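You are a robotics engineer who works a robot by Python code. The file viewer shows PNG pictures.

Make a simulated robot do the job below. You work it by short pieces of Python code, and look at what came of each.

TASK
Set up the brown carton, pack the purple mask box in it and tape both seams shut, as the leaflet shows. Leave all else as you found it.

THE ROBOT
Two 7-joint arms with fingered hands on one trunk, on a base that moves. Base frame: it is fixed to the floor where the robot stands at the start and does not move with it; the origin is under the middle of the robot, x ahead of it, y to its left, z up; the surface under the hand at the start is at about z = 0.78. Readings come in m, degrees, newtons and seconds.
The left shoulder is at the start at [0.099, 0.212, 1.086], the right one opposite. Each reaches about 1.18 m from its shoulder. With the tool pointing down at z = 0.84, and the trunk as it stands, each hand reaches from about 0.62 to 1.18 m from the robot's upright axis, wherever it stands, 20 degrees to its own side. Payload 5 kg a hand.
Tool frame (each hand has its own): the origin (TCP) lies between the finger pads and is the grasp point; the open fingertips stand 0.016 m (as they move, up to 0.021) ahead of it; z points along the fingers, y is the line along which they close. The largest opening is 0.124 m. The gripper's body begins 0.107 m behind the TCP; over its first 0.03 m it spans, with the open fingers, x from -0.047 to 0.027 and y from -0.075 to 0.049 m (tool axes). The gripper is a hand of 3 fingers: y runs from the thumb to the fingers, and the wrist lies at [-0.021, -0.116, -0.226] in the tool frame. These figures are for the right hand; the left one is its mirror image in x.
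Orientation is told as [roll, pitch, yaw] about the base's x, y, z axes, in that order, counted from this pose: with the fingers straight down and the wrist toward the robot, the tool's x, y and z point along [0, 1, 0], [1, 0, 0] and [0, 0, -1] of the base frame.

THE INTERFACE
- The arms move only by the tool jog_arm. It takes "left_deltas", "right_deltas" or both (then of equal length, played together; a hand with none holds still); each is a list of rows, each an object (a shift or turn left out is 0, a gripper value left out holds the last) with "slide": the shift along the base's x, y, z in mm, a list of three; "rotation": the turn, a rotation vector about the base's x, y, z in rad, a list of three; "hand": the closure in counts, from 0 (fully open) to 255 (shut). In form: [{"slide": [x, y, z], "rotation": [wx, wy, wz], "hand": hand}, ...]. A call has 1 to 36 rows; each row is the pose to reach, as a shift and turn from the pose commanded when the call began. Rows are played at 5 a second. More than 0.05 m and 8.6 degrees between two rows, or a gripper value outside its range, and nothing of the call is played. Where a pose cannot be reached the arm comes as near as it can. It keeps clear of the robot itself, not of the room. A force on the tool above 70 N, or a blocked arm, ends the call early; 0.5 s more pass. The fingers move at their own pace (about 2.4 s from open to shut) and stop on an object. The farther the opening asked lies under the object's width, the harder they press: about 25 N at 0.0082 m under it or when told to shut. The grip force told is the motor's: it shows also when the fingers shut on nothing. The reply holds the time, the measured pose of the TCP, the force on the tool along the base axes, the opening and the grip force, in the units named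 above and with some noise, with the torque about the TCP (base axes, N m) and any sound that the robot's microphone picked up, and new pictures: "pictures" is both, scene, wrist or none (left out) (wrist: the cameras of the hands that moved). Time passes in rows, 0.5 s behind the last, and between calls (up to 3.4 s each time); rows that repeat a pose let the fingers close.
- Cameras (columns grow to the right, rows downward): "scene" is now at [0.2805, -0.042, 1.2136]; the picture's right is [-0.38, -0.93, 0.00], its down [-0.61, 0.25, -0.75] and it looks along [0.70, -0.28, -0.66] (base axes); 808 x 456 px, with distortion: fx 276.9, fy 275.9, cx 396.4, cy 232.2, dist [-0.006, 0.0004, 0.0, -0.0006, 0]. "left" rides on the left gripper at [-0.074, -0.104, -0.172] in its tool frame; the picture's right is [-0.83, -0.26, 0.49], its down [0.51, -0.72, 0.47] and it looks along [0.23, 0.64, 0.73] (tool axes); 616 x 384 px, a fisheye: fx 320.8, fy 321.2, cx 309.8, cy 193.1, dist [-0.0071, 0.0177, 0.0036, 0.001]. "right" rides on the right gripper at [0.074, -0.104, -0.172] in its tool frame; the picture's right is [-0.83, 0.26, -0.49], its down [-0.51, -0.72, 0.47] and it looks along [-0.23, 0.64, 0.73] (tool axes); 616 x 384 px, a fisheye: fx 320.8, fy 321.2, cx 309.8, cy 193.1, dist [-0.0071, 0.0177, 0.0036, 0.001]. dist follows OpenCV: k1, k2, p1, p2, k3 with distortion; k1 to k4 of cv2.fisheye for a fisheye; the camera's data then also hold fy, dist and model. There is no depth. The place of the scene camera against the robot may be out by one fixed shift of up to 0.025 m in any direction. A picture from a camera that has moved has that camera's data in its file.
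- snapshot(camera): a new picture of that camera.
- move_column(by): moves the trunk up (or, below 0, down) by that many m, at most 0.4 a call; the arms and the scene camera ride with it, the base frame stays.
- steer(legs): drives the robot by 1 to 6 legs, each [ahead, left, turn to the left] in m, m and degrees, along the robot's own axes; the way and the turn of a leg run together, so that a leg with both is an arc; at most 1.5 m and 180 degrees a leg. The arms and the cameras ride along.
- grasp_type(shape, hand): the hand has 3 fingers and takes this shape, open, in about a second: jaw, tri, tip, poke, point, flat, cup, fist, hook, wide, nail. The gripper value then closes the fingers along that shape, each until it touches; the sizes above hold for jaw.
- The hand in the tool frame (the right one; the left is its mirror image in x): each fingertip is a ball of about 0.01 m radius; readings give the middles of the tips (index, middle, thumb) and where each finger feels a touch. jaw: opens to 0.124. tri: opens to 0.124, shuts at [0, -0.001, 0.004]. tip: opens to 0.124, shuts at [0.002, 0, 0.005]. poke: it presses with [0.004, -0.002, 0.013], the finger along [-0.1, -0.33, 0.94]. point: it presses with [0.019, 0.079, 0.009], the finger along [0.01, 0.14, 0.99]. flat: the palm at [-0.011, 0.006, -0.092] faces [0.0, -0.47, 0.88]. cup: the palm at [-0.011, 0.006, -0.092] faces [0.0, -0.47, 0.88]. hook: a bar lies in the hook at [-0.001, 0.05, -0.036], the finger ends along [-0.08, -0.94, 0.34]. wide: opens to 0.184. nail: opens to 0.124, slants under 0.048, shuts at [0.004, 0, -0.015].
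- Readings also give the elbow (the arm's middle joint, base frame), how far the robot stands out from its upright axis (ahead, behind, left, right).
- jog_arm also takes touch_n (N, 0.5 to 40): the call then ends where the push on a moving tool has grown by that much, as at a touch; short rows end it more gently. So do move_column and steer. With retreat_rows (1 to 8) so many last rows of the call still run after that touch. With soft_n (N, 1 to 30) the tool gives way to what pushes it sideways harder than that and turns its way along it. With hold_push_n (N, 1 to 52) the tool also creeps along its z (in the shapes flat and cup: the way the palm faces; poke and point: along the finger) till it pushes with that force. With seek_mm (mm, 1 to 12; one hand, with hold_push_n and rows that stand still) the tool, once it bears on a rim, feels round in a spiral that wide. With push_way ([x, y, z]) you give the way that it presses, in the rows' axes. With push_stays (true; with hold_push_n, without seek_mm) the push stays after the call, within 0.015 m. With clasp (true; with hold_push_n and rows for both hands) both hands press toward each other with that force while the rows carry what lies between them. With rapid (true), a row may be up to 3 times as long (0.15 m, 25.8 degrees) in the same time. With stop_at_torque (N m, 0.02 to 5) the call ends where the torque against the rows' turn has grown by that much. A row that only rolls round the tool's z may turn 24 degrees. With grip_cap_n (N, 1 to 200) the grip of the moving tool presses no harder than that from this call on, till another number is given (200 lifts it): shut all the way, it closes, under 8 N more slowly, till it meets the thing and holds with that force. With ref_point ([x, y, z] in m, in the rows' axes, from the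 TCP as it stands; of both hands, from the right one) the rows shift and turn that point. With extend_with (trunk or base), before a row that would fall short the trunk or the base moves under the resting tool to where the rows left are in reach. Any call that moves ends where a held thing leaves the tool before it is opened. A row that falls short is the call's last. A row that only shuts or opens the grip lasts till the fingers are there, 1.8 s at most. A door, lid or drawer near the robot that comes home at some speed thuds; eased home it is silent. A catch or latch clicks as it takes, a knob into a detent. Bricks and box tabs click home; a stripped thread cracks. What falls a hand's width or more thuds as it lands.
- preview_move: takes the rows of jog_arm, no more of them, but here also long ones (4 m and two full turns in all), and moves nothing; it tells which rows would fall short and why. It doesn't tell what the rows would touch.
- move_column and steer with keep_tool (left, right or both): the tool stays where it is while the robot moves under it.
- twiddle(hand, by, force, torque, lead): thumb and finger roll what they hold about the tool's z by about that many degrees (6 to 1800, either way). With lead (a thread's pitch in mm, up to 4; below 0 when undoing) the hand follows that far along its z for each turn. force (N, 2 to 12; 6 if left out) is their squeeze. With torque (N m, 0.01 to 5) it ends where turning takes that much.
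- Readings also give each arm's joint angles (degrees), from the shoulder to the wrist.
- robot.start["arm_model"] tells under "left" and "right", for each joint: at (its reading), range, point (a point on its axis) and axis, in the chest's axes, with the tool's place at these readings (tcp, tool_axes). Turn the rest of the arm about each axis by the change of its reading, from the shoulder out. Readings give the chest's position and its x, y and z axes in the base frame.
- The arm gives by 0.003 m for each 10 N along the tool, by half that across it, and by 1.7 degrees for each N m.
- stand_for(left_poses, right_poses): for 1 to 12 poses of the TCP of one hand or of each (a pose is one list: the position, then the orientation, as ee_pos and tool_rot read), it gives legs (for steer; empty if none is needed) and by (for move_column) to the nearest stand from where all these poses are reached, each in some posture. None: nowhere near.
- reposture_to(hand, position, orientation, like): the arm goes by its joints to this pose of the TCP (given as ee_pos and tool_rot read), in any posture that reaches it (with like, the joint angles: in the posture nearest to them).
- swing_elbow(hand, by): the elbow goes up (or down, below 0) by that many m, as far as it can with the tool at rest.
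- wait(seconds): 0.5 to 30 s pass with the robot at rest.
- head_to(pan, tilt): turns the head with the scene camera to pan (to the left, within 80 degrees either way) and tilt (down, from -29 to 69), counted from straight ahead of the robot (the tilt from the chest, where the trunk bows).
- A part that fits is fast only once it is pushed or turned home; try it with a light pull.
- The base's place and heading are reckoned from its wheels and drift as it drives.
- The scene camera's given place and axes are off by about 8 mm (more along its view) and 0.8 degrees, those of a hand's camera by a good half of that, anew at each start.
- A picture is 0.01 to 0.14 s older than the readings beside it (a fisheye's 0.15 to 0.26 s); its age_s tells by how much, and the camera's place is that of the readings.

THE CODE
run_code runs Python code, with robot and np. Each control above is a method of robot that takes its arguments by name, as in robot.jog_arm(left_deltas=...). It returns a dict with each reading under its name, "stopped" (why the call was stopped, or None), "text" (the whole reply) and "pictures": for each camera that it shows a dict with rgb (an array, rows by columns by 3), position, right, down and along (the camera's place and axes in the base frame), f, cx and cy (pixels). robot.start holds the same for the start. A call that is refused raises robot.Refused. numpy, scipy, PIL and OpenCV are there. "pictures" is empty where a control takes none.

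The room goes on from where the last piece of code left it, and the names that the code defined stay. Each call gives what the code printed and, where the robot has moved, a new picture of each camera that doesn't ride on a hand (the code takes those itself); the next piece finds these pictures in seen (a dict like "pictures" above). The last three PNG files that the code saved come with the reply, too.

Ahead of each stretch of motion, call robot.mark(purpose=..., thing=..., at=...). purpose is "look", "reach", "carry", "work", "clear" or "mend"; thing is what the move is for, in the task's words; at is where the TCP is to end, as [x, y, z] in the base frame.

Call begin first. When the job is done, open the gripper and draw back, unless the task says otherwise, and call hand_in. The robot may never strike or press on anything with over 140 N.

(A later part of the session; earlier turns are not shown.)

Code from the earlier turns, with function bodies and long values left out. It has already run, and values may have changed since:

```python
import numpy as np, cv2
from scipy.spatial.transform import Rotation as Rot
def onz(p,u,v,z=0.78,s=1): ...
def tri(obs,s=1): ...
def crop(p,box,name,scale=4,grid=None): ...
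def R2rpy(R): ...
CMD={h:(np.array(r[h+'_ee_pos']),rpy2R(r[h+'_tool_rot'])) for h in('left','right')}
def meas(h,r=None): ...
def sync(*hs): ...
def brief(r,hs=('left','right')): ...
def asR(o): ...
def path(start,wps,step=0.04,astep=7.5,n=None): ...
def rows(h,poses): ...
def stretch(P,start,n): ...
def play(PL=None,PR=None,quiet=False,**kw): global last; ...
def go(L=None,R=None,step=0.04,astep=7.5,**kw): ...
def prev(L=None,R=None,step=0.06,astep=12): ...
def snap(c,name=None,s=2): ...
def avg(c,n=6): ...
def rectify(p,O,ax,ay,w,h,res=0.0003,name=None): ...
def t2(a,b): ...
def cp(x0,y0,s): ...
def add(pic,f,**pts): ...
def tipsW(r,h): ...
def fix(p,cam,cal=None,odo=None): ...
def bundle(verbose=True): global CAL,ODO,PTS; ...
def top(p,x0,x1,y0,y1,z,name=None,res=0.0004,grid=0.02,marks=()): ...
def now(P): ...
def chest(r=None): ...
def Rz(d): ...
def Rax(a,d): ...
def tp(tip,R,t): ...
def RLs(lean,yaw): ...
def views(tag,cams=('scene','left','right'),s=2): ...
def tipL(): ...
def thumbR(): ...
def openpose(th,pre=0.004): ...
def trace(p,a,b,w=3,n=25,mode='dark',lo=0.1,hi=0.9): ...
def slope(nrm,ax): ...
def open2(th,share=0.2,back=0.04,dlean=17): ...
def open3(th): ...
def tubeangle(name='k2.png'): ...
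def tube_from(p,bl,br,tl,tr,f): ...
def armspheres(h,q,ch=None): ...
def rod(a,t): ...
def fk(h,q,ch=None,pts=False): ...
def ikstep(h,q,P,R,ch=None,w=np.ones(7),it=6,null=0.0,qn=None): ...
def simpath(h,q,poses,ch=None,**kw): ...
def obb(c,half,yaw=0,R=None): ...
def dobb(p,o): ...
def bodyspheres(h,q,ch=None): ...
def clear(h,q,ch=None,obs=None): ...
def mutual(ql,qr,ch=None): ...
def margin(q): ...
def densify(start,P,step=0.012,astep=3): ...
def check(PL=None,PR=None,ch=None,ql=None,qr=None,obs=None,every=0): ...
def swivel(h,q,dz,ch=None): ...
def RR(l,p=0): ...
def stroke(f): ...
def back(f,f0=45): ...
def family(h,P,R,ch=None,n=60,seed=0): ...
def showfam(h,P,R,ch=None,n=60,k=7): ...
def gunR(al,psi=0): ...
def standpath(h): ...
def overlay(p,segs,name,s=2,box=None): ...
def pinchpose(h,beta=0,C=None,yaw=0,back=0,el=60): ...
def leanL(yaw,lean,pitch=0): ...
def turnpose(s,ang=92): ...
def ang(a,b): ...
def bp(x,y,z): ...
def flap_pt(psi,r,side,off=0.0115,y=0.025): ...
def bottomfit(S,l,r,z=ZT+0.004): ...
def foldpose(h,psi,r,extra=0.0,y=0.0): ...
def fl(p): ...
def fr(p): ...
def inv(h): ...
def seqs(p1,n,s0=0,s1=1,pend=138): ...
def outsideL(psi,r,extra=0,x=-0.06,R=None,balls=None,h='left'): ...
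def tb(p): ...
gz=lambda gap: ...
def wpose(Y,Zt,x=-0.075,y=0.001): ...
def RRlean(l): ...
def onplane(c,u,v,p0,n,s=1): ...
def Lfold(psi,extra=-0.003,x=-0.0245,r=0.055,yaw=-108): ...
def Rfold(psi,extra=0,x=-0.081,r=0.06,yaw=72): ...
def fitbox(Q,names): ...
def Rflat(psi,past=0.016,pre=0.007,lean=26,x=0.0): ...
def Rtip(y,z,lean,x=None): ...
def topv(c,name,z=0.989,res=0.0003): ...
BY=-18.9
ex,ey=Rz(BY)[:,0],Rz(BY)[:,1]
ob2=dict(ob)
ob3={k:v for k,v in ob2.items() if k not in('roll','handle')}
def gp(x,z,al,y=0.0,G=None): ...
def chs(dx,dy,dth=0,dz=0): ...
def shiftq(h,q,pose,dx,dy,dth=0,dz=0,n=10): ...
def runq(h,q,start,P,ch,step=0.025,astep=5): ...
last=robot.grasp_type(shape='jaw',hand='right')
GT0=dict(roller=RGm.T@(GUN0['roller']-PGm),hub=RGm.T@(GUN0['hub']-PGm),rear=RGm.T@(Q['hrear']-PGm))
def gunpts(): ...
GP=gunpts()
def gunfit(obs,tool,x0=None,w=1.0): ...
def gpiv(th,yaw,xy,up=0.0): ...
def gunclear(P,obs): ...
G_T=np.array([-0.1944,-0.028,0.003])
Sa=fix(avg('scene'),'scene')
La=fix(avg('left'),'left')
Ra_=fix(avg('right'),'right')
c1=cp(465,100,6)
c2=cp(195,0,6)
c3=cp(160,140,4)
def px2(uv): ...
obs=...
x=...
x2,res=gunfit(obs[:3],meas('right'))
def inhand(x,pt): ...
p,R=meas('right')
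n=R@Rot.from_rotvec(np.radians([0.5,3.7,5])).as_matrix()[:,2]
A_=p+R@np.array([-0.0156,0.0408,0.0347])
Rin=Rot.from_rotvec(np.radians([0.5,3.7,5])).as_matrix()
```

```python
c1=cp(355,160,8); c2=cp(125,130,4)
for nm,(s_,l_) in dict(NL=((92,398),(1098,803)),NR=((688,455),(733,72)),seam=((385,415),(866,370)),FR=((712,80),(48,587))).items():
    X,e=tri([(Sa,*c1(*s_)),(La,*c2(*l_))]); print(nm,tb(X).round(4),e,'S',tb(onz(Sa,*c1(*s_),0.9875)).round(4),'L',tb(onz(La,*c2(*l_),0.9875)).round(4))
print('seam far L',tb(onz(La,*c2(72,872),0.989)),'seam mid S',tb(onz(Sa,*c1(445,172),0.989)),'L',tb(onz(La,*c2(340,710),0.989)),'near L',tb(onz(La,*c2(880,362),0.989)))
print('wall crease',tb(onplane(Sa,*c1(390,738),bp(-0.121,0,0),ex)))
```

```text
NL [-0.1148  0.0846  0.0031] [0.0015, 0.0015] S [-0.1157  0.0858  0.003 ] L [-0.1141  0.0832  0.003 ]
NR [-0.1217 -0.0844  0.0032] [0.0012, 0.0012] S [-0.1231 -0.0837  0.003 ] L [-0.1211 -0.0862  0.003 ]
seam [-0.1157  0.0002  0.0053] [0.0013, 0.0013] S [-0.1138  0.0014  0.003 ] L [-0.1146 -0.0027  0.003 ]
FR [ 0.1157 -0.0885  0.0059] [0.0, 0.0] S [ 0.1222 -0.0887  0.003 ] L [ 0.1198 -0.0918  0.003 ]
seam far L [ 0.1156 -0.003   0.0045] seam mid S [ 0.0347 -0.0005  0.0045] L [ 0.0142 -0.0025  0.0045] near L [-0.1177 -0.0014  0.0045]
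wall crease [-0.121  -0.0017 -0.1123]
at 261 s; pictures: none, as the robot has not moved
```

```python
GM=dict(xy=[0.5,3.7],sh=np.array([-0.001,-0.001,0.001]),th0=0.0,k=1.26); g0=np.array([-0.002,0.002,0.003]); G0=np.array([-0.1944,-0.028,0.003]); COM=np.array([-0.075,0.028,0.003])
def RinF(th): return Rax([0,0,1],th)@Rot.from_rotvec(np.radians([GM['xy'][0],GM['xy'][1],0])).as_matrix()
def gpose(x,z,al,F=(0,0),y=0.0,psi=None,th=None):
    """hand pose that puts the roller's centre at box (x,y,z), gun angle al, under outer force F=(Fx,Fz) on the roller"""
    psi=BY if psi is None else psi; Rg_=gunR(al,0); rr=Rg_@(G0-g0); rc=Rg_@(COM-g0)
    tau=rr[2]*F[0]-rr[0]*F[1]+rc[0]*3.9
    th=GM['th0']+np.degrees(tau/GM['k']) if th is None else th
    Ri=RinF(th); R=gunR(al,psi)@Ri.T
    return (bp(x,y,z)-R@(g0+GM['sh']+Ri@(G0-g0)),R,255,th)
def gunclear2(P,obs,th=5):
    Ri=RinF(th); X=g0+GM['sh']+(GP-g0)@Ri.T
    return min((round(min(dobb(x,o) for x in p[0]+X@p[1].T),4),k,i) for i,p in enumerate(P) for k,o in obs.items())
print(g0+GM['sh']+RinF(5)@(G0-g0))
W=[gpose(-0.06,-0.03,90,y=-0.17,psi=-12),gpose(0.08,-0.025,88,y=-0.15),gpose(0.165,-0.03,85,y=-0.11),gpose(0.168,-0.042,83,y=-0.04,psi=-20),gpose(0.15,-0.045,82,y=-0.001,psi=-20.5)]
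print([round(w[3],1) for w in W])
P=path(CMD['right'],[w[:3] for w in W],0.04,6)
print(len(P),gunclear2(P,{'carton':ob2['carton']}),gunclear2(P,{'wall':ob2['wall']})); o=check(None,P,obs=ob3,every=3)
_=prev(None,P)
```

```text
[-0.1917 -0.0457  0.0162]
[np.float64(4.6), np.float64(5.1), np.float64(5.7), np.float64(6.2), np.float64(6.4)]
15 (np.float64(0.0108), 'carton', 9) (np.float64(0.1066), 'wall', 12)
right n 15 err 0.0000@6 clear 0.115 flange-carton@14 margin (25, 5) @ 0 qend [ 94.  26. -46.  63. 122. -22.  11.] elbow [ 0.31 -0.71  1.01]
    0 [ 72.  63. -36. 103. 139. -33.  23.] 0.225 palm2-carton
    3 [ 84.  56. -45.  95. 129. -26.  29.] 0.218 palm2-carton
    6 [ 90.  46. -46.  81. 125. -27.  26.] 0.215 palm2-carton
    9 [ 94.  34. -43.  63. 125. -32.  15.] 0.201 palm2-carton
    12 [ 95.  26. -43.  57. 124. -28.   8.] 0.140 palm1-carton
mutual 0.159 palm2 cam
every row is in reach
right fingertips at the last pose, as now bent (base frame): [[0.938, -0.472, 1.149], [0.942, -0.475, 1.127], [0.906, -0.461, 1.133]]
at 261 s; pictures: scene
```

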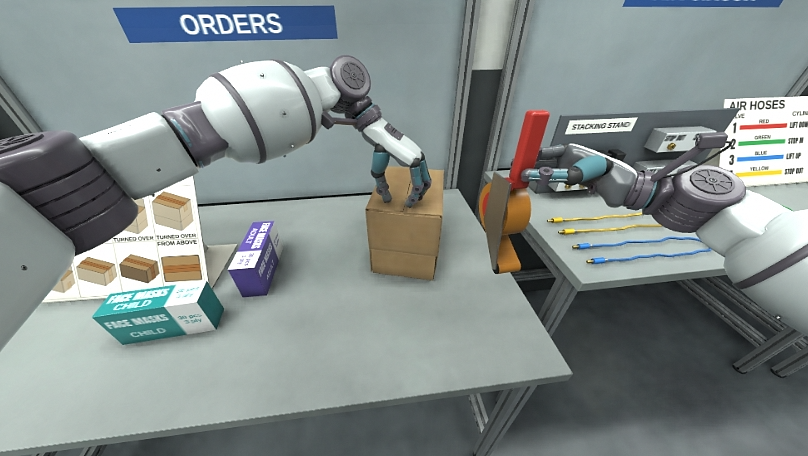

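```python
print(meas('right')[0]-CMD['right'][0], np.degrees(Rot.from_matrix(meas('right')[1]@CMD['right'][1].T).as_rotvec()))
CMD['right']=(CMD['right'][0]+[-0.001,-0.002,0],CMD['right'][1])
W=[gpose(-0.06,-0.03,90,y=-0.17,psi=-12),gpose(0.09,-0.025,88,y=-0.16),gpose(0.175,-0.03,85,y=-0.115),gpose(0.172,-0.042,83,y=-0.04,psi=-20),gpose(0.15,-0.045,82,y=-0.001,psi=-20.5)]
P=path(CMD['right'],[w[:3] for w in W],0.04,6); print(gunclear2(P,{'carton':ob2['carton']}))
r=play(None,P+[P[-1]]*3); print(meas('right')[0]-CMD['right'][0])
V=views('r26')
```

```text
[-0.0026 -0.0008  0.0009] [-0.1129 -0.3966  0.2996]
(np.float64(0.02), 'carton', 14)
t 265.1 stopped: None
  right [0.9218, -0.4675, 1.1389] [86.6, -14.4, -20.6] F [0.7, 0.6, -2.8] T [0.0, 0.17, 0.02] gap 0.018 gf 24.7 q [94.0, 25.7, -45.1, 63.1, 121.1, -21.9, 11.8] el [0.3125, -0.7057, 1.0089]
  > left_mean force: [0.33, 0.85, 19.35]
  > left_touch: [[-0.0146, 0.0259, 0.0162], [0.0097, 0.0232, 0.0161], [-0.0055, -0.032, 0.0157]]
  > right_mean force: [0.02, 0.04, -3.95]
  > right_touch: [[0.0077, 0.0117, 0.0036], [-0.014, 0.0109, 0.0043], [-0.0004, -0.0106, 0.0038]]
  > right joints allow a turn about the tool's z of: [110.0, -50.0]
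[-0.0005  0.002   0.0018]
at 265 s; pictures: scene, s_r26.png, l_r26.png, r_r26.png
```

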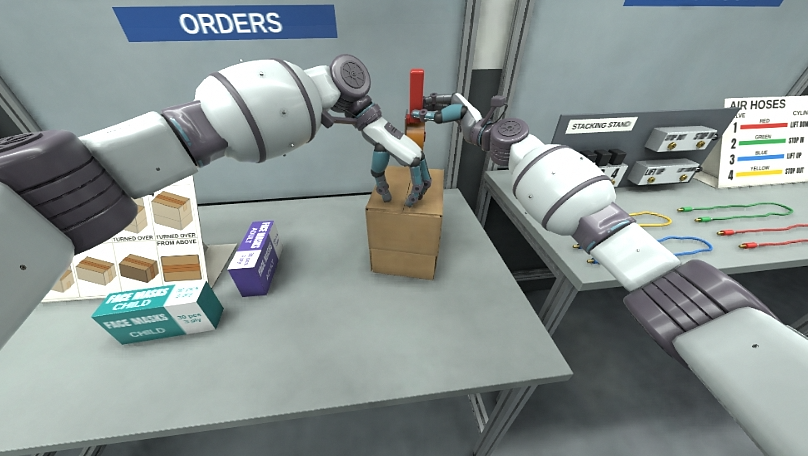

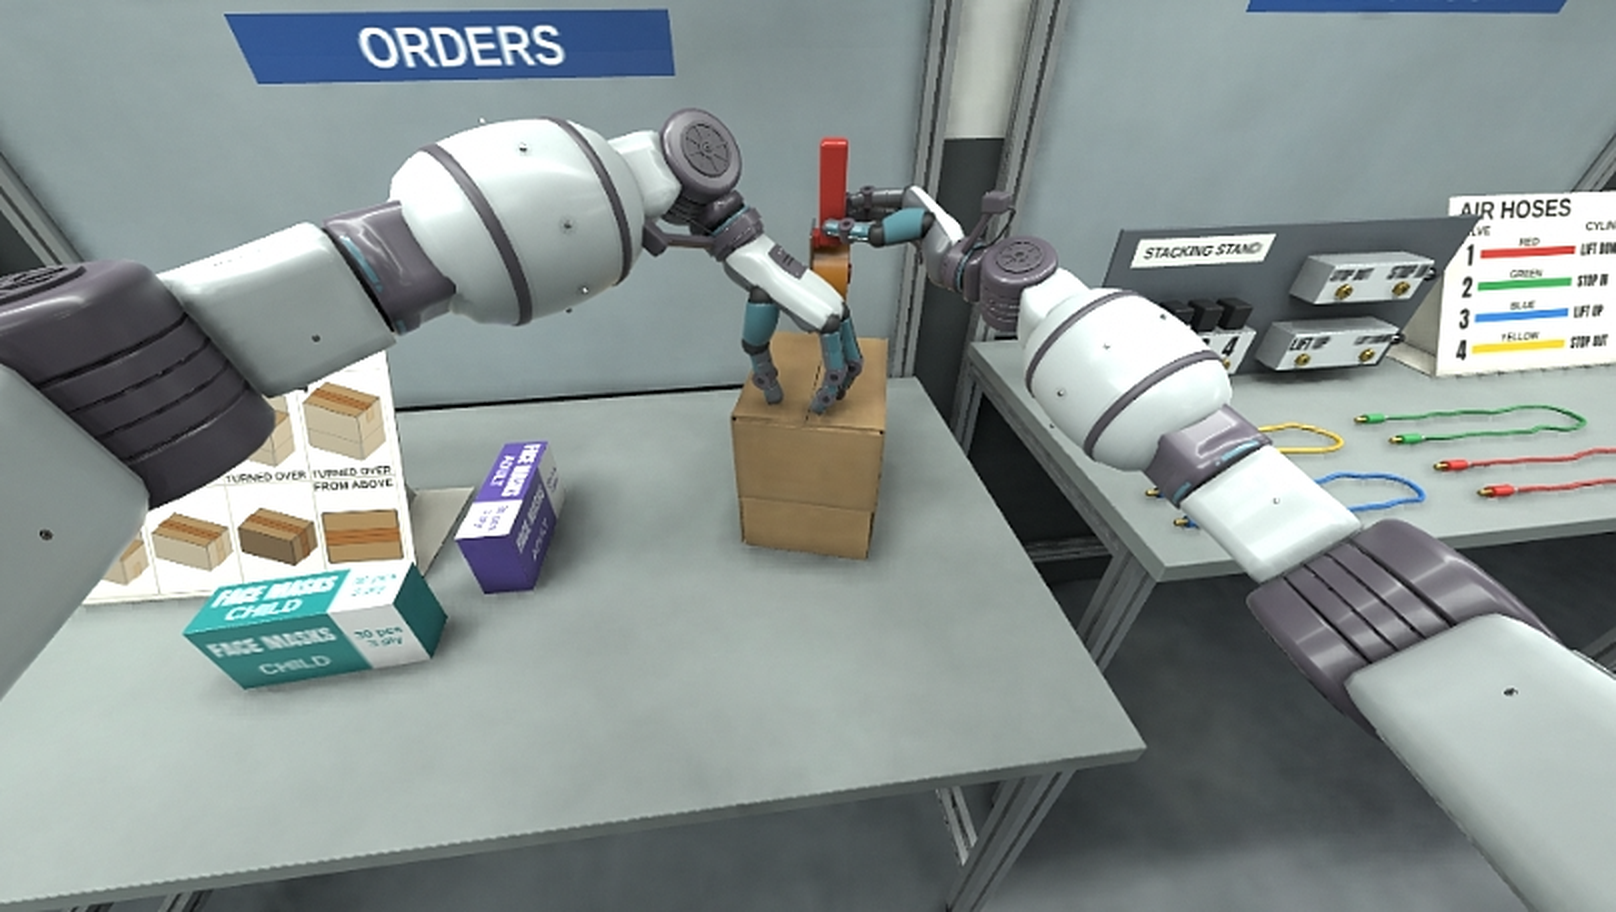

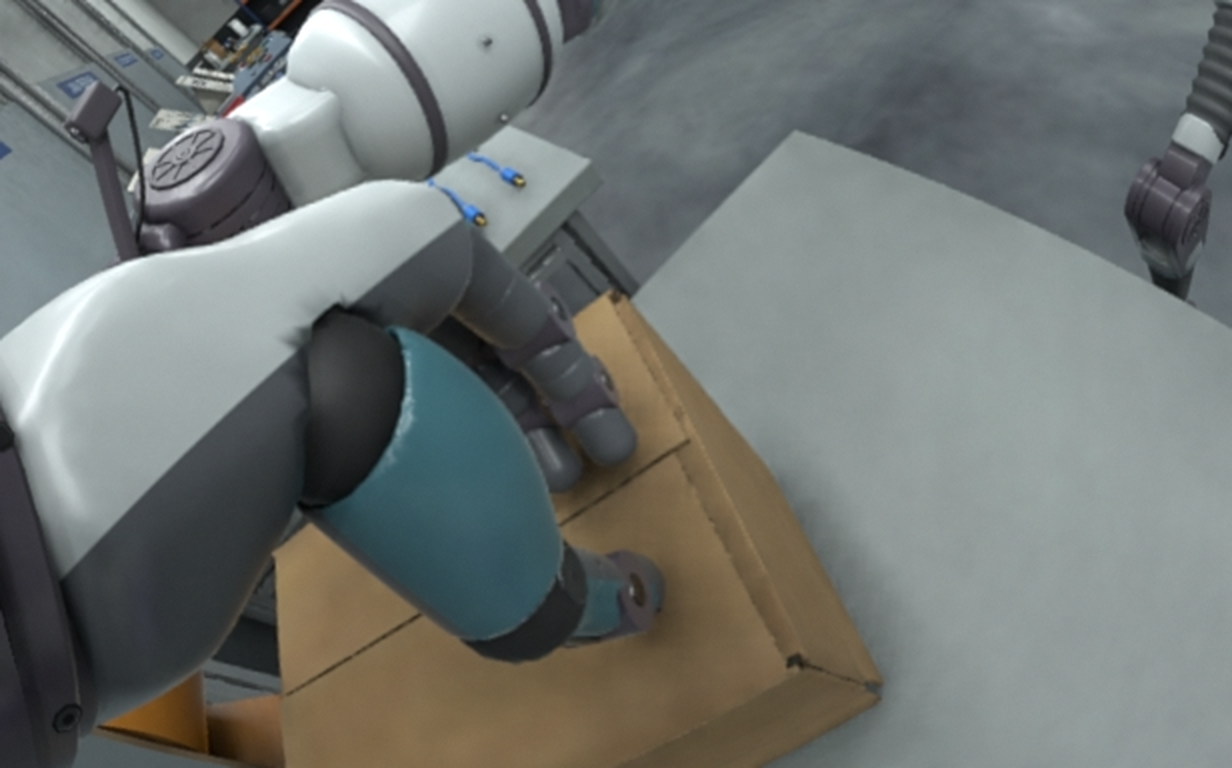

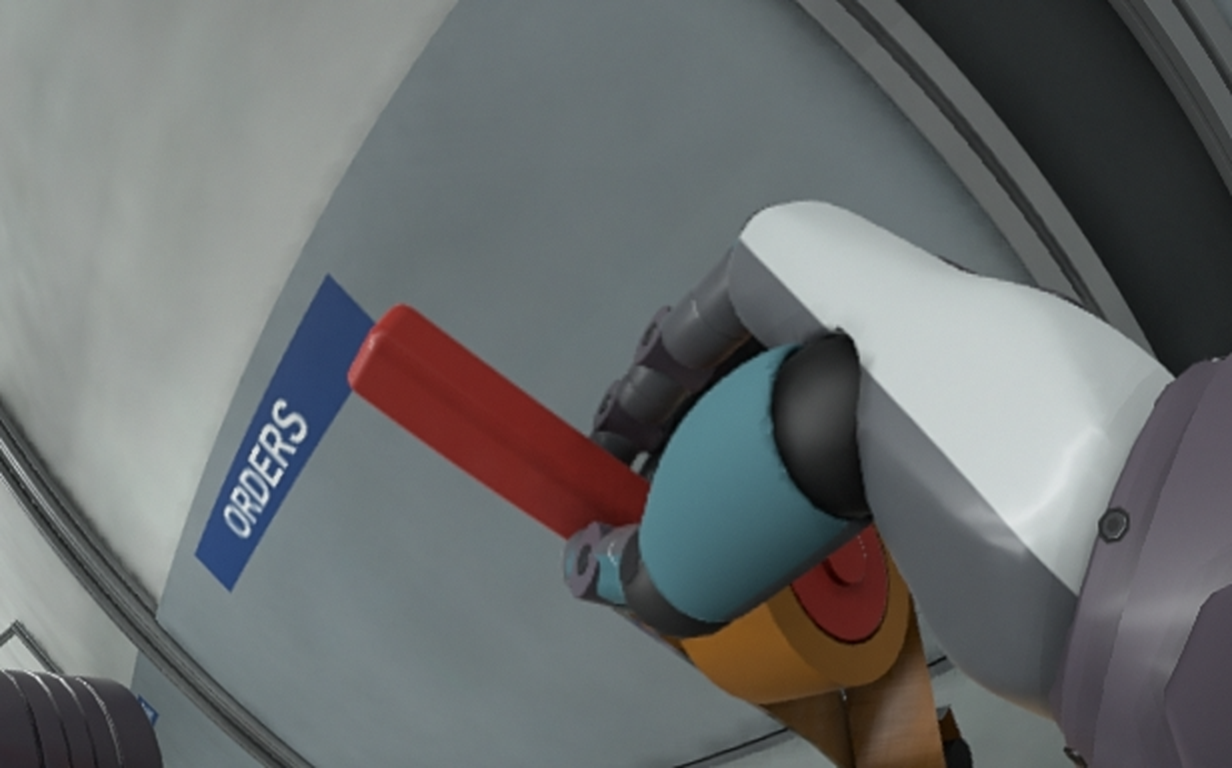

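```python
GM['th0']=5.0; GM['k']=1e6
def gstat(r=None):
    r=r or last; F=Rz(BY).T@np.array(r.get('right_mean force',r['right_ft_force'])); T=Rz(BY).T@np.array(r['right_ft_torque']); p,R=meas('right',r)
    X=tb(p+R@(g0+GM['sh']+RinF(GM['th0'])@(G0-g0))); FL_=Rz(BY).T@np.array(r.get('left_mean force',r['left_ft_force']))
    print('roller(unbent)',X.round(4),'F on gun',(F+[0,0,3.9]).round(2),'T',T.round(2),'left F',FL_.round(1),'tips',r['right_fingertips'],[l for l in r['text'].split('\n') if 'sound' in l.lower() or 'heard' in l.lower()])
robot.mark(purpose="work",thing="tape on the bottom seam",at=[float(x) for x in gpose(-0.133,-0.055,40)[0]])
P=path(CMD['right'],[gpose(0.138,-0.045,85,y=-0.001,psi=-20.5)[:3]+(2,),gpose(0.124,-0.045,88,y=-0.001,psi=-20.5)[:3]+(4,)])
r=play(None,P+[P[-1]]*4,touch_n=4); gstat()
V=views('r27',('left','right'))
```

```text
t 267.2 stopped: None
  right [0.9169, -0.4667, 1.1356] [86.4, -7.6, -20.7] F [0.4, 0.2, -3.9] T [0.01, 0.01, -0.01] gap 0.017 gf 24.9 q [97.7, 29.5, -53.9, 65.6, 118.7, -19.0, 26.2] el [0.3028, -0.7291, 1.0382]
  > left_mean force: [0.0, 0.87, 19.05]
  > left_touch: [[-0.0135, 0.026, 0.0162], [0.011, 0.0235, 0.0159], [-0.0054, -0.032, 0.0159]]
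  > right_mean force: [0.65, -0.12, -3.84]
  > right_touch: [[0.0082, 0.0114, 0.004], [-0.0153, 0.0101, 0.0042], [-0.0018, -0.0104, 0.0045]]
  > right joints allow a turn about the tool's z of: [100.0, -60.0]
roller(unbent) [ 0.1253  0.0008 -0.0455] F on gun [0.65 0.1  0.06] T [ 0.01  0.01 -0.01] left F [-0.3  0.8 19. ] tips [[0.0079, 0.0184, 0.0038], [-0.0154, 0.0183, 0.0041], [-0.0014, -0.0176, 0.0032]] []
at 267 s; pictures: scene, l_r27.png, r_r27.png
```

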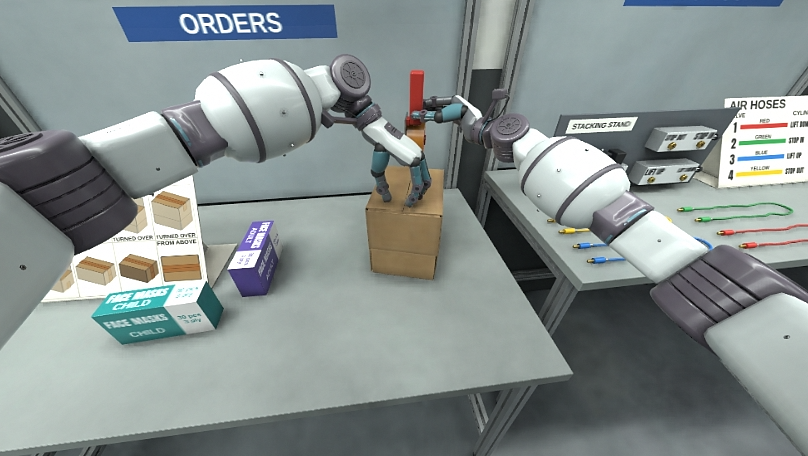

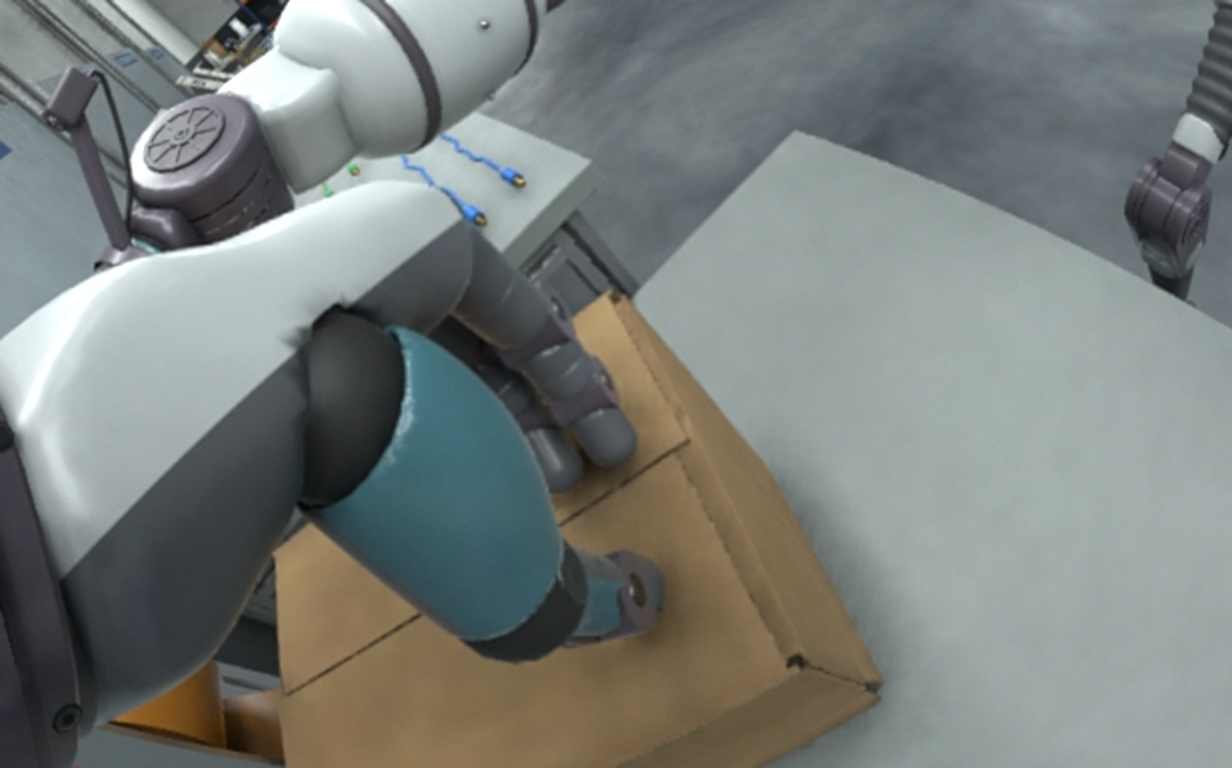

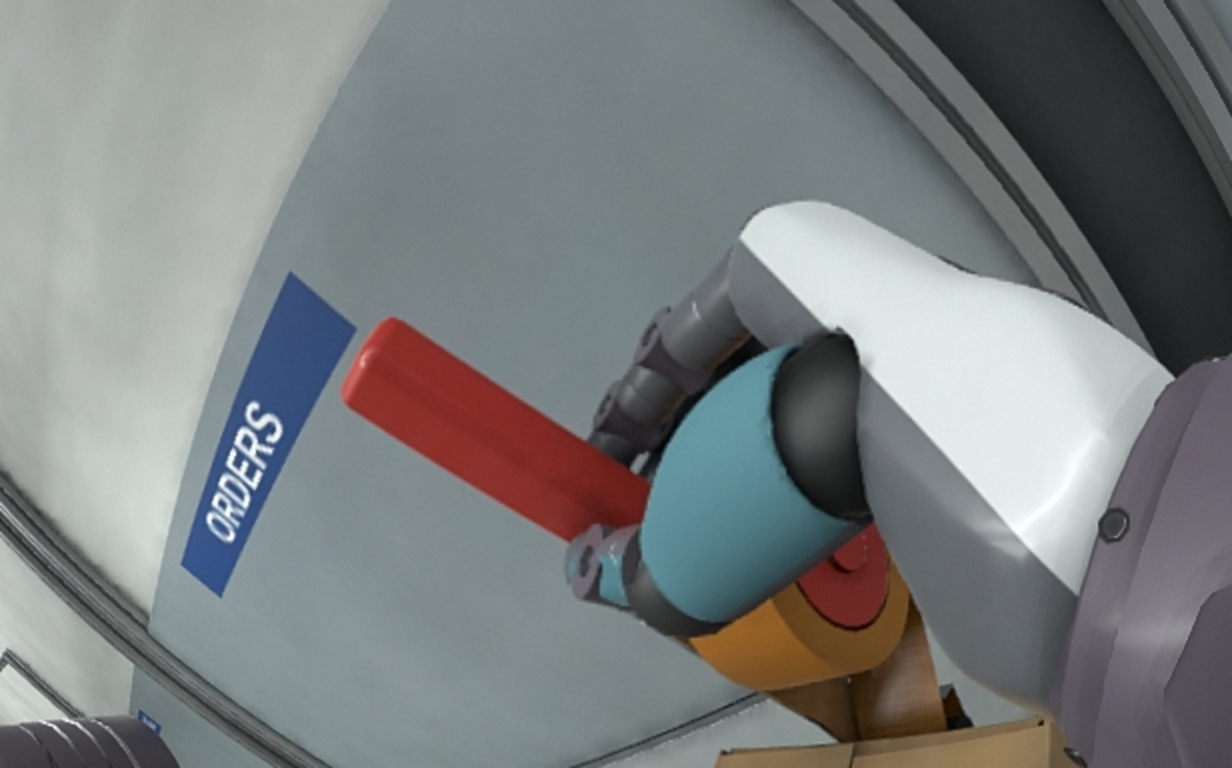

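```python
def turn(P0,deg,shift=(0,0,0),n=None):
    p,R=P0[:2]; Rn=Rax(Rz(BY)[:,1],deg)@R
    return (p+Rz(BY)@np.array(shift,float),Rn,255,n)
P=path(CMD['right'],[turn(CMD['right'],8,(0,0,0),4)])
r=play(None,P+[P[-1]]*4,touch_n=6); gstat()
V=views('r28',('left','right'))
```

```text
t 269.0 stopped: None
  right [0.9168, -0.4668, 1.1357] [86.0, 0.0, -20.9] F [1.5, 0.1, -3.8] T [-0.11, -0.26, -0.04] gap 0.0172 gf 24.6 q [103.8, 32.6, -65.2, 66.5, 119.8, -17.1, 39.1] el [0.3036, -0.7496, 1.079]
  > left_mean force: [-0.03, 1.1, 19.39]
  > left_touch: [[-0.0135, 0.025, 0.016], [0.0109, 0.0237, 0.0155], [-0.0056, -0.0322, 0.0157]]
  > right_mean force: [1.62, -0.71, -4.31]
  > right_touch: [[0.0078, 0.0098, 0.0043], [-0.0158, 0.0128, 0.0036], [-0.0012, -0.0108, 0.0043]]
  > right joints allow a turn about the tool's z of: [90.0, -70.0]
roller(unbent) [ 0.0994  0.0003 -0.0411] F on gun [ 1.76 -0.15 -0.41] T [-0.02 -0.28 -0.04] left F [-0.4  1.  19.4] tips [[0.0079, 0.0164, 0.0042], [-0.0153, 0.0199, 0.0042], [-0.0031, -0.0182, 0.0034]] []
at 269 s; pictures: scene, l_r28.png, r_r28.png
```

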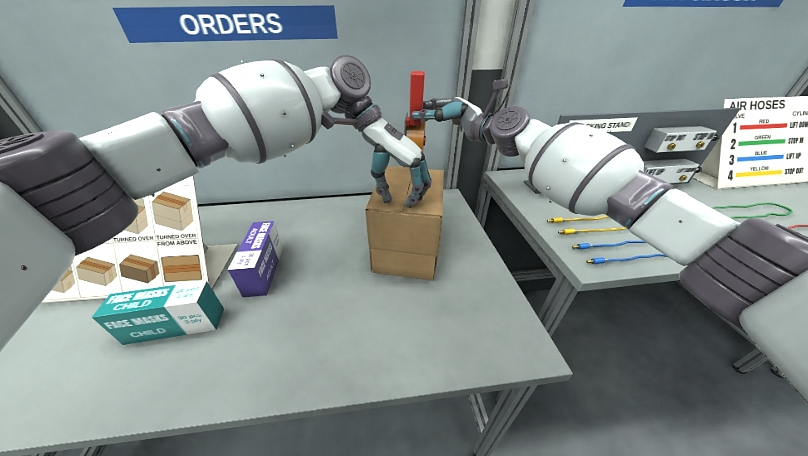

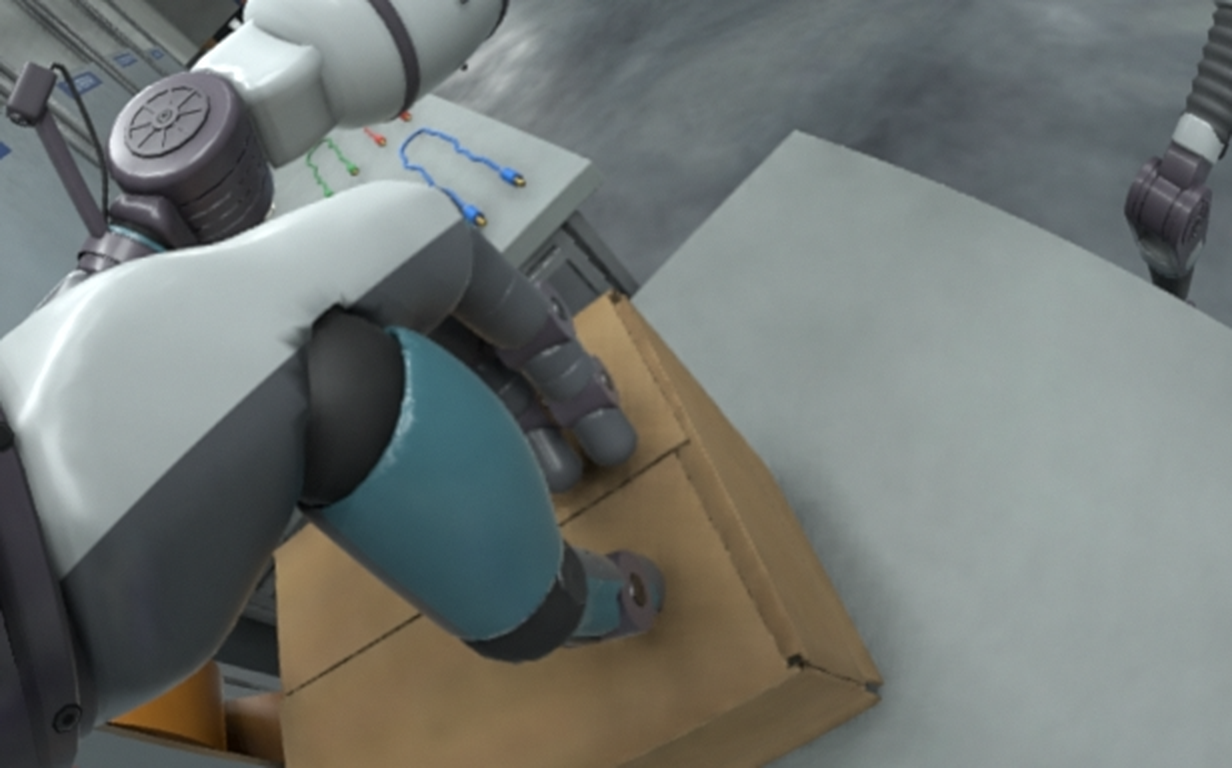

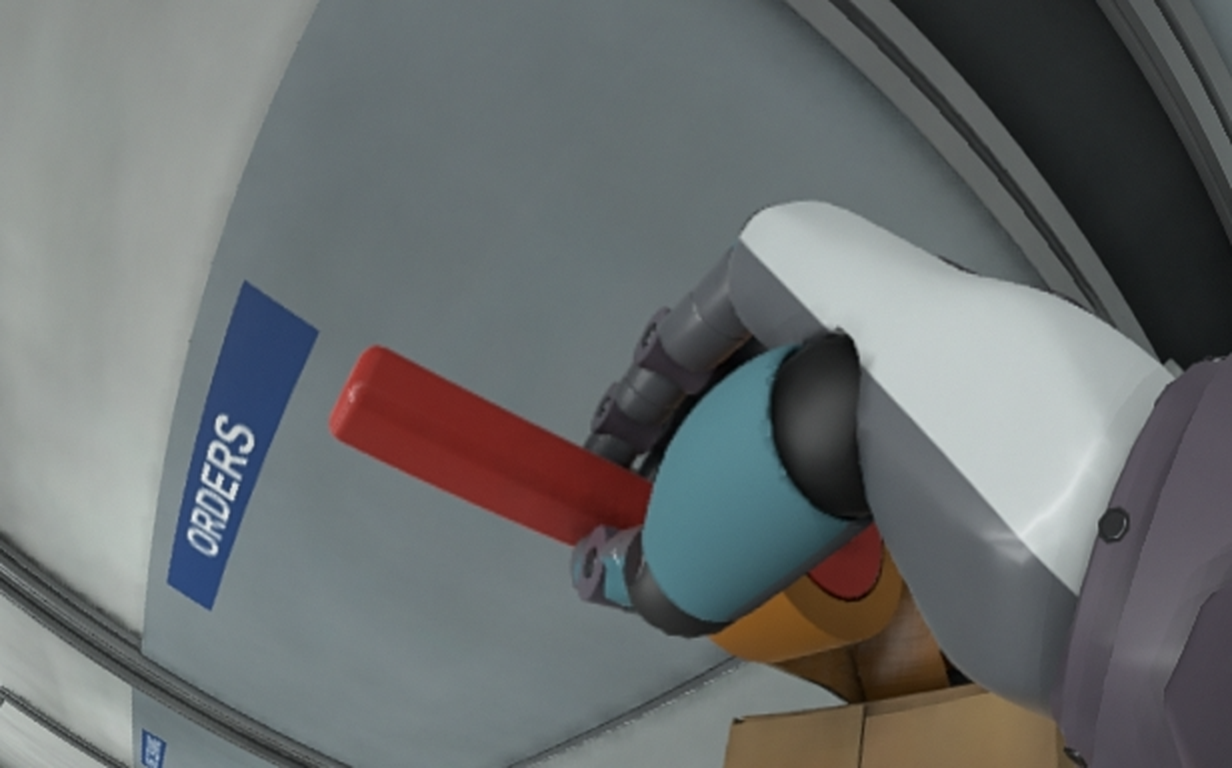

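```python
P=path(CMD['right'],[turn(CMD['right'],7,(0,0,0),4)])
r=play(None,P+[P[-1]]*3,touch_n=6); gstat()
P=path(CMD['right'],[turn(CMD['right'],0,(0,0,0.02),5)])
r=play(None,P+[P[-1]]*3,touch_n=9); gstat()
V=views('r29',('left','right'))
```

```text
t 270.6 stopped: None
  right [0.9172, -0.4672, 1.1359] [86.0, 6.7, -20.8] F [3.4, -0.7, -4.4] T [-0.25, -0.56, -0.08] gap 0.0175 gf 25.0 q [107.9, 33.6, -71.4, 66.5, 119.1, -18.3, 49.4] el [0.3045, -0.7555, 1.1077]
  > left_mean force: [-0.62, 1.28, 19.46]
  > left_touch: [[-0.0134, 0.0259, 0.0162], [0.0105, 0.024, 0.0163], [-0.0049, -0.0325, 0.0162]]
  > right_mean force: [3.76, -1.47, -3.86]
  > right_touch: [[0.0062, 0.0086, 0.0038], [-0.0166, 0.0156, 0.004], [-0.0031, -0.0113, 0.0035]]
  > right joints allow a turn about the tool's z of: [80.0, -80.0]
roller(unbent) [ 0.0778  0.0007 -0.0343] F on gun [ 4.03 -0.17  0.04] T [-0.06 -0.61 -0.08] left F [-1.   1.  19.5] tips [[0.008, 0.0156, 0.0043], [-0.0153, 0.0224, 0.0033], [-0.0038, -0.0179, 0.0025]] []
t 272.4 stopped: None
  right [0.9178, -0.4685, 1.155] [85.9, 6.6, -20.8] F [3.4, -1.7, -3.9] T [-0.26, -0.53, -0.03] gap 0.0181 gf 24.7 q [109.8, 34.0, -72.5, 66.9, 118.2, -18.5, 51.9] el [0.3052, -0.7614, 1.1195]
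  > left_mean force: [-0.7, 1.05, 19.31]
  > left_touch: [[-0.0145, 0.0254, 0.016], [0.0107, 0.0235, 0.0161], [-0.0048, -0.0327, 0.0161]]
  > right_mean force: [3.62, -1.51, -4.6]
  > right_touch: [[0.0074, 0.0089, 0.0041], [-0.0174, 0.0149, 0.0042], [-0.0021, -0.0108, 0.0031]]
  > right joints allow a turn about the tool's z of: [80.0, -80.0]
roller(unbent) [ 0.0791 -0.0007 -0.0153] F on gun [ 3.91 -0.26 -0.7 ] T [-0.07 -0.59 -0.03] left F [-1.   0.8 19.3] tips [[0.008, 0.0156, 0.0043], [-0.0153, 0.0224, 0.0033], [-0.0038, -0.0179, 0.0025]] []
at 272 s; pictures: scene, l_r29.png, r_r29.png
```

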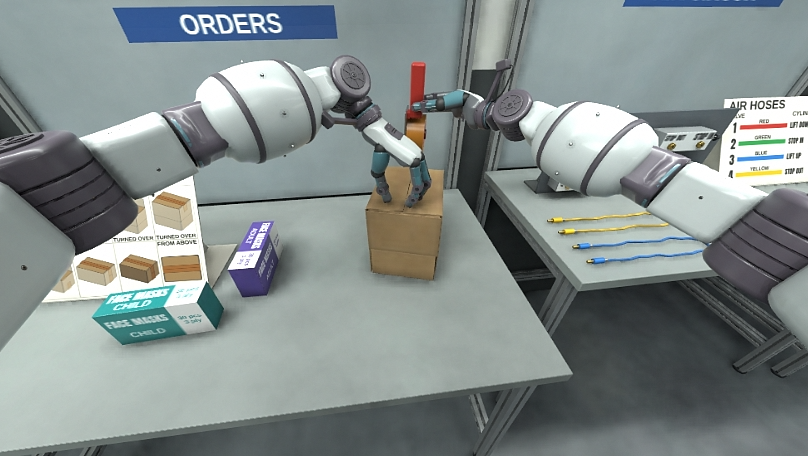

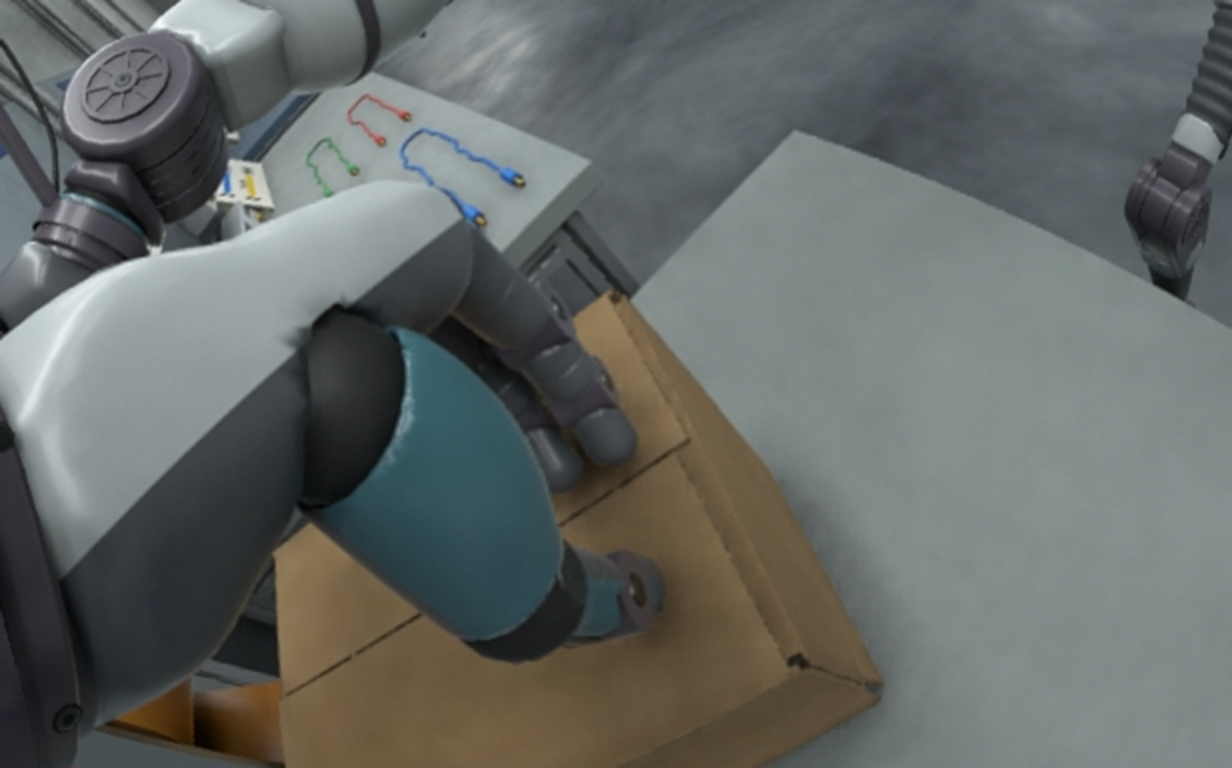

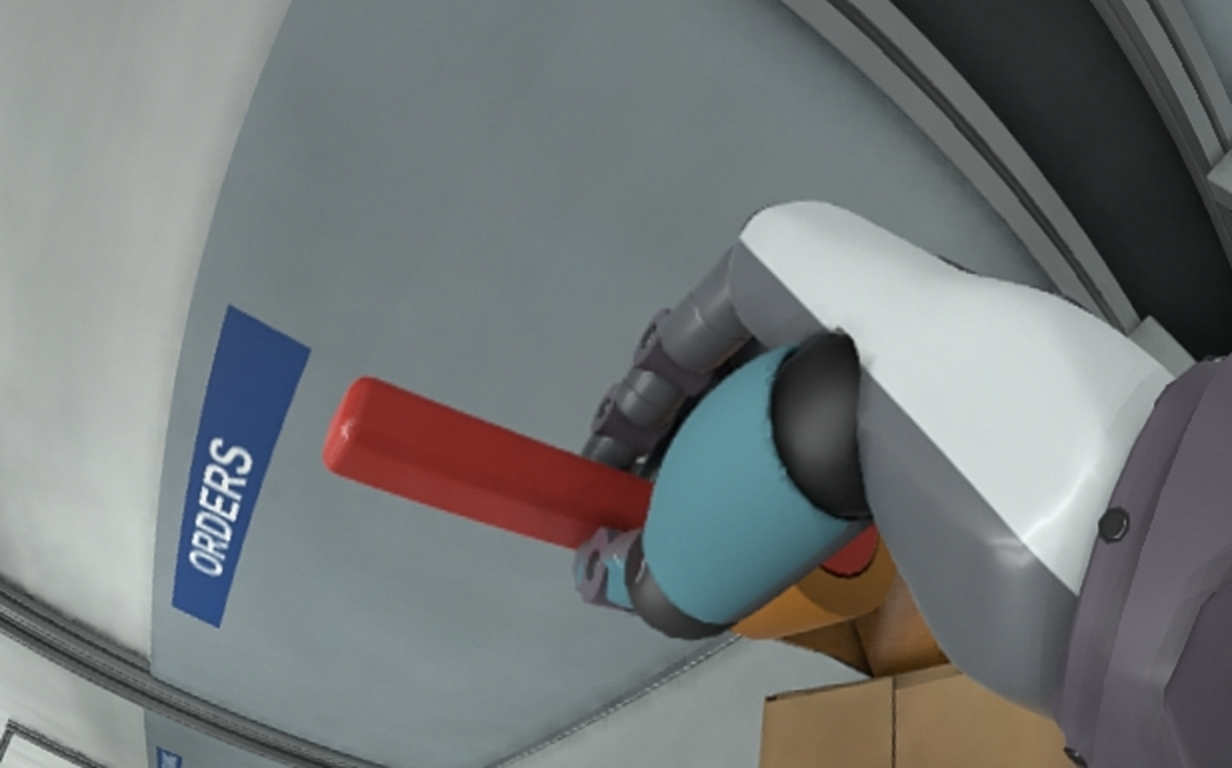

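```python
def gp2(x,z,al,F,y=-0.001,psi=None,th=None,n=None):
    Rg_=gunR(al,0); rr=Rg_@(G0-g0); rc=Rg_@(COM-g0); tau=rr[2]*F[0]-rr[0]*F[1]+rc[0]*3.9
    th=GM['a']+GM['b']*tau if th is None else th
    p,R,_,_=gpose(x,z,al,(0,0),y,psi,th); ax=R[:,0]
    Fw=Rz(BY)@np.array([F[0],0,F[1]])
    return (p-ax*(Fw@ax)*GM['cax'],R,255,n),th
GM.update(a=0.5,b=20.0,cax=0.0006)
w,th=gp2(0.133,-0.026,85.2,(3.9,-0.7),psi=-20.5); print(tb(w[0]).round(4),R2rpy(w[1]).round(1),th,'| now',tb(CMD['right'][0]).round(4),R2rpy(CMD['right'][1]).round(1))
W=[gp2(0.133,-0.002,86,(3.9,-0.7),psi=-20.5,n=3),gp2(0.1305,0.008,89,(3.8,1.4),psi=-20.3,n=2),gp2(0.125,0.0145,93,(2.8,3.2),psi=-20,n=2),gp2(0.117,0.0165,97,(1,4.5),psi=-19.5,n=3),gp2(0.085,0.0165,100,(1,5),psi=-19,n=4)]
for w,th in W: print(tb(w[0]).round(4),R2rpy(w[1]).round(1),round(th,1))
```

```text
[ 0.146  -0.0051  0.1717] [ 86.3   7.5 -21.8] -12.346156994319447 | now [ 0.1458 -0.0054  0.1714] [ 85.8   8.  -20.7]
[ 0.1488 -0.0052  0.1955] [ 86.3   8.4 -21.8] -12.4
[ 0.1563 -0.0055  0.2031] [ 86.2  10.2 -21.5] -11.3
[ 0.1641 -0.0057  0.2063] [ 86.2   8.9 -20.9] -5.9
[ 0.1692 -0.0055  0.2044] [ 86.3   4.1 -19.8] 2.9
[ 0.147  -0.0051  0.2011] [ 86.2   5.9 -19.2] 4.1
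at 272 s; pictures: none, as the robot has not moved
```

```python
P=path(CMD['right'],[w for w,_ in W])
r=play(None,P+[P[-1]]*3,touch_n=12); gstat()
V=views('r30')
```

```text
t 276.4 stopped: None
  right [0.9181, -0.4671, 1.1873] [86.2, 4.5, -19.7] F [2.7, -2.1, -2.6] T [-0.22, -0.64, -0.1] gap 0.0182 gf 24.6 q [109.7, 33.0, -68.6, 65.7, 117.8, -21.0, 49.1] el [0.3112, -0.7503, 1.1204]
  > left_mean force: [-0.38, 1.48, 19.31]
  > left_touch: [[-0.0137, 0.0271, 0.0161], [0.011, 0.0236, 0.0164], [-0.0052, -0.0316, 0.0159]]
  > right_mean force: [3.53, -1.45, -2.35]
  > right_touch: [[0.0059, 0.0108, 0.0041], [-0.0163, 0.0157, 0.004], [0.0, -0.0113, 0.0035]]
  > right joints allow a turn about the tool's z of: [80.0, -70.0]
  > heard: rip, rip
roller(unbent) [0.0857 0.0003 0.0147] F on gun [ 3.81 -0.23  1.55] T [-0.   -0.68 -0.1 ] left F [-0.8  1.3 19.3] tips [[0.0081, 0.0166, 0.0043], [-0.016, 0.0215, 0.0044], [0.0009, -0.0182, 0.0032]] ['heard: rip, rip']
at 276 s; pictures: scene, s_r30.png, l_r30.png, r_r30.png
```

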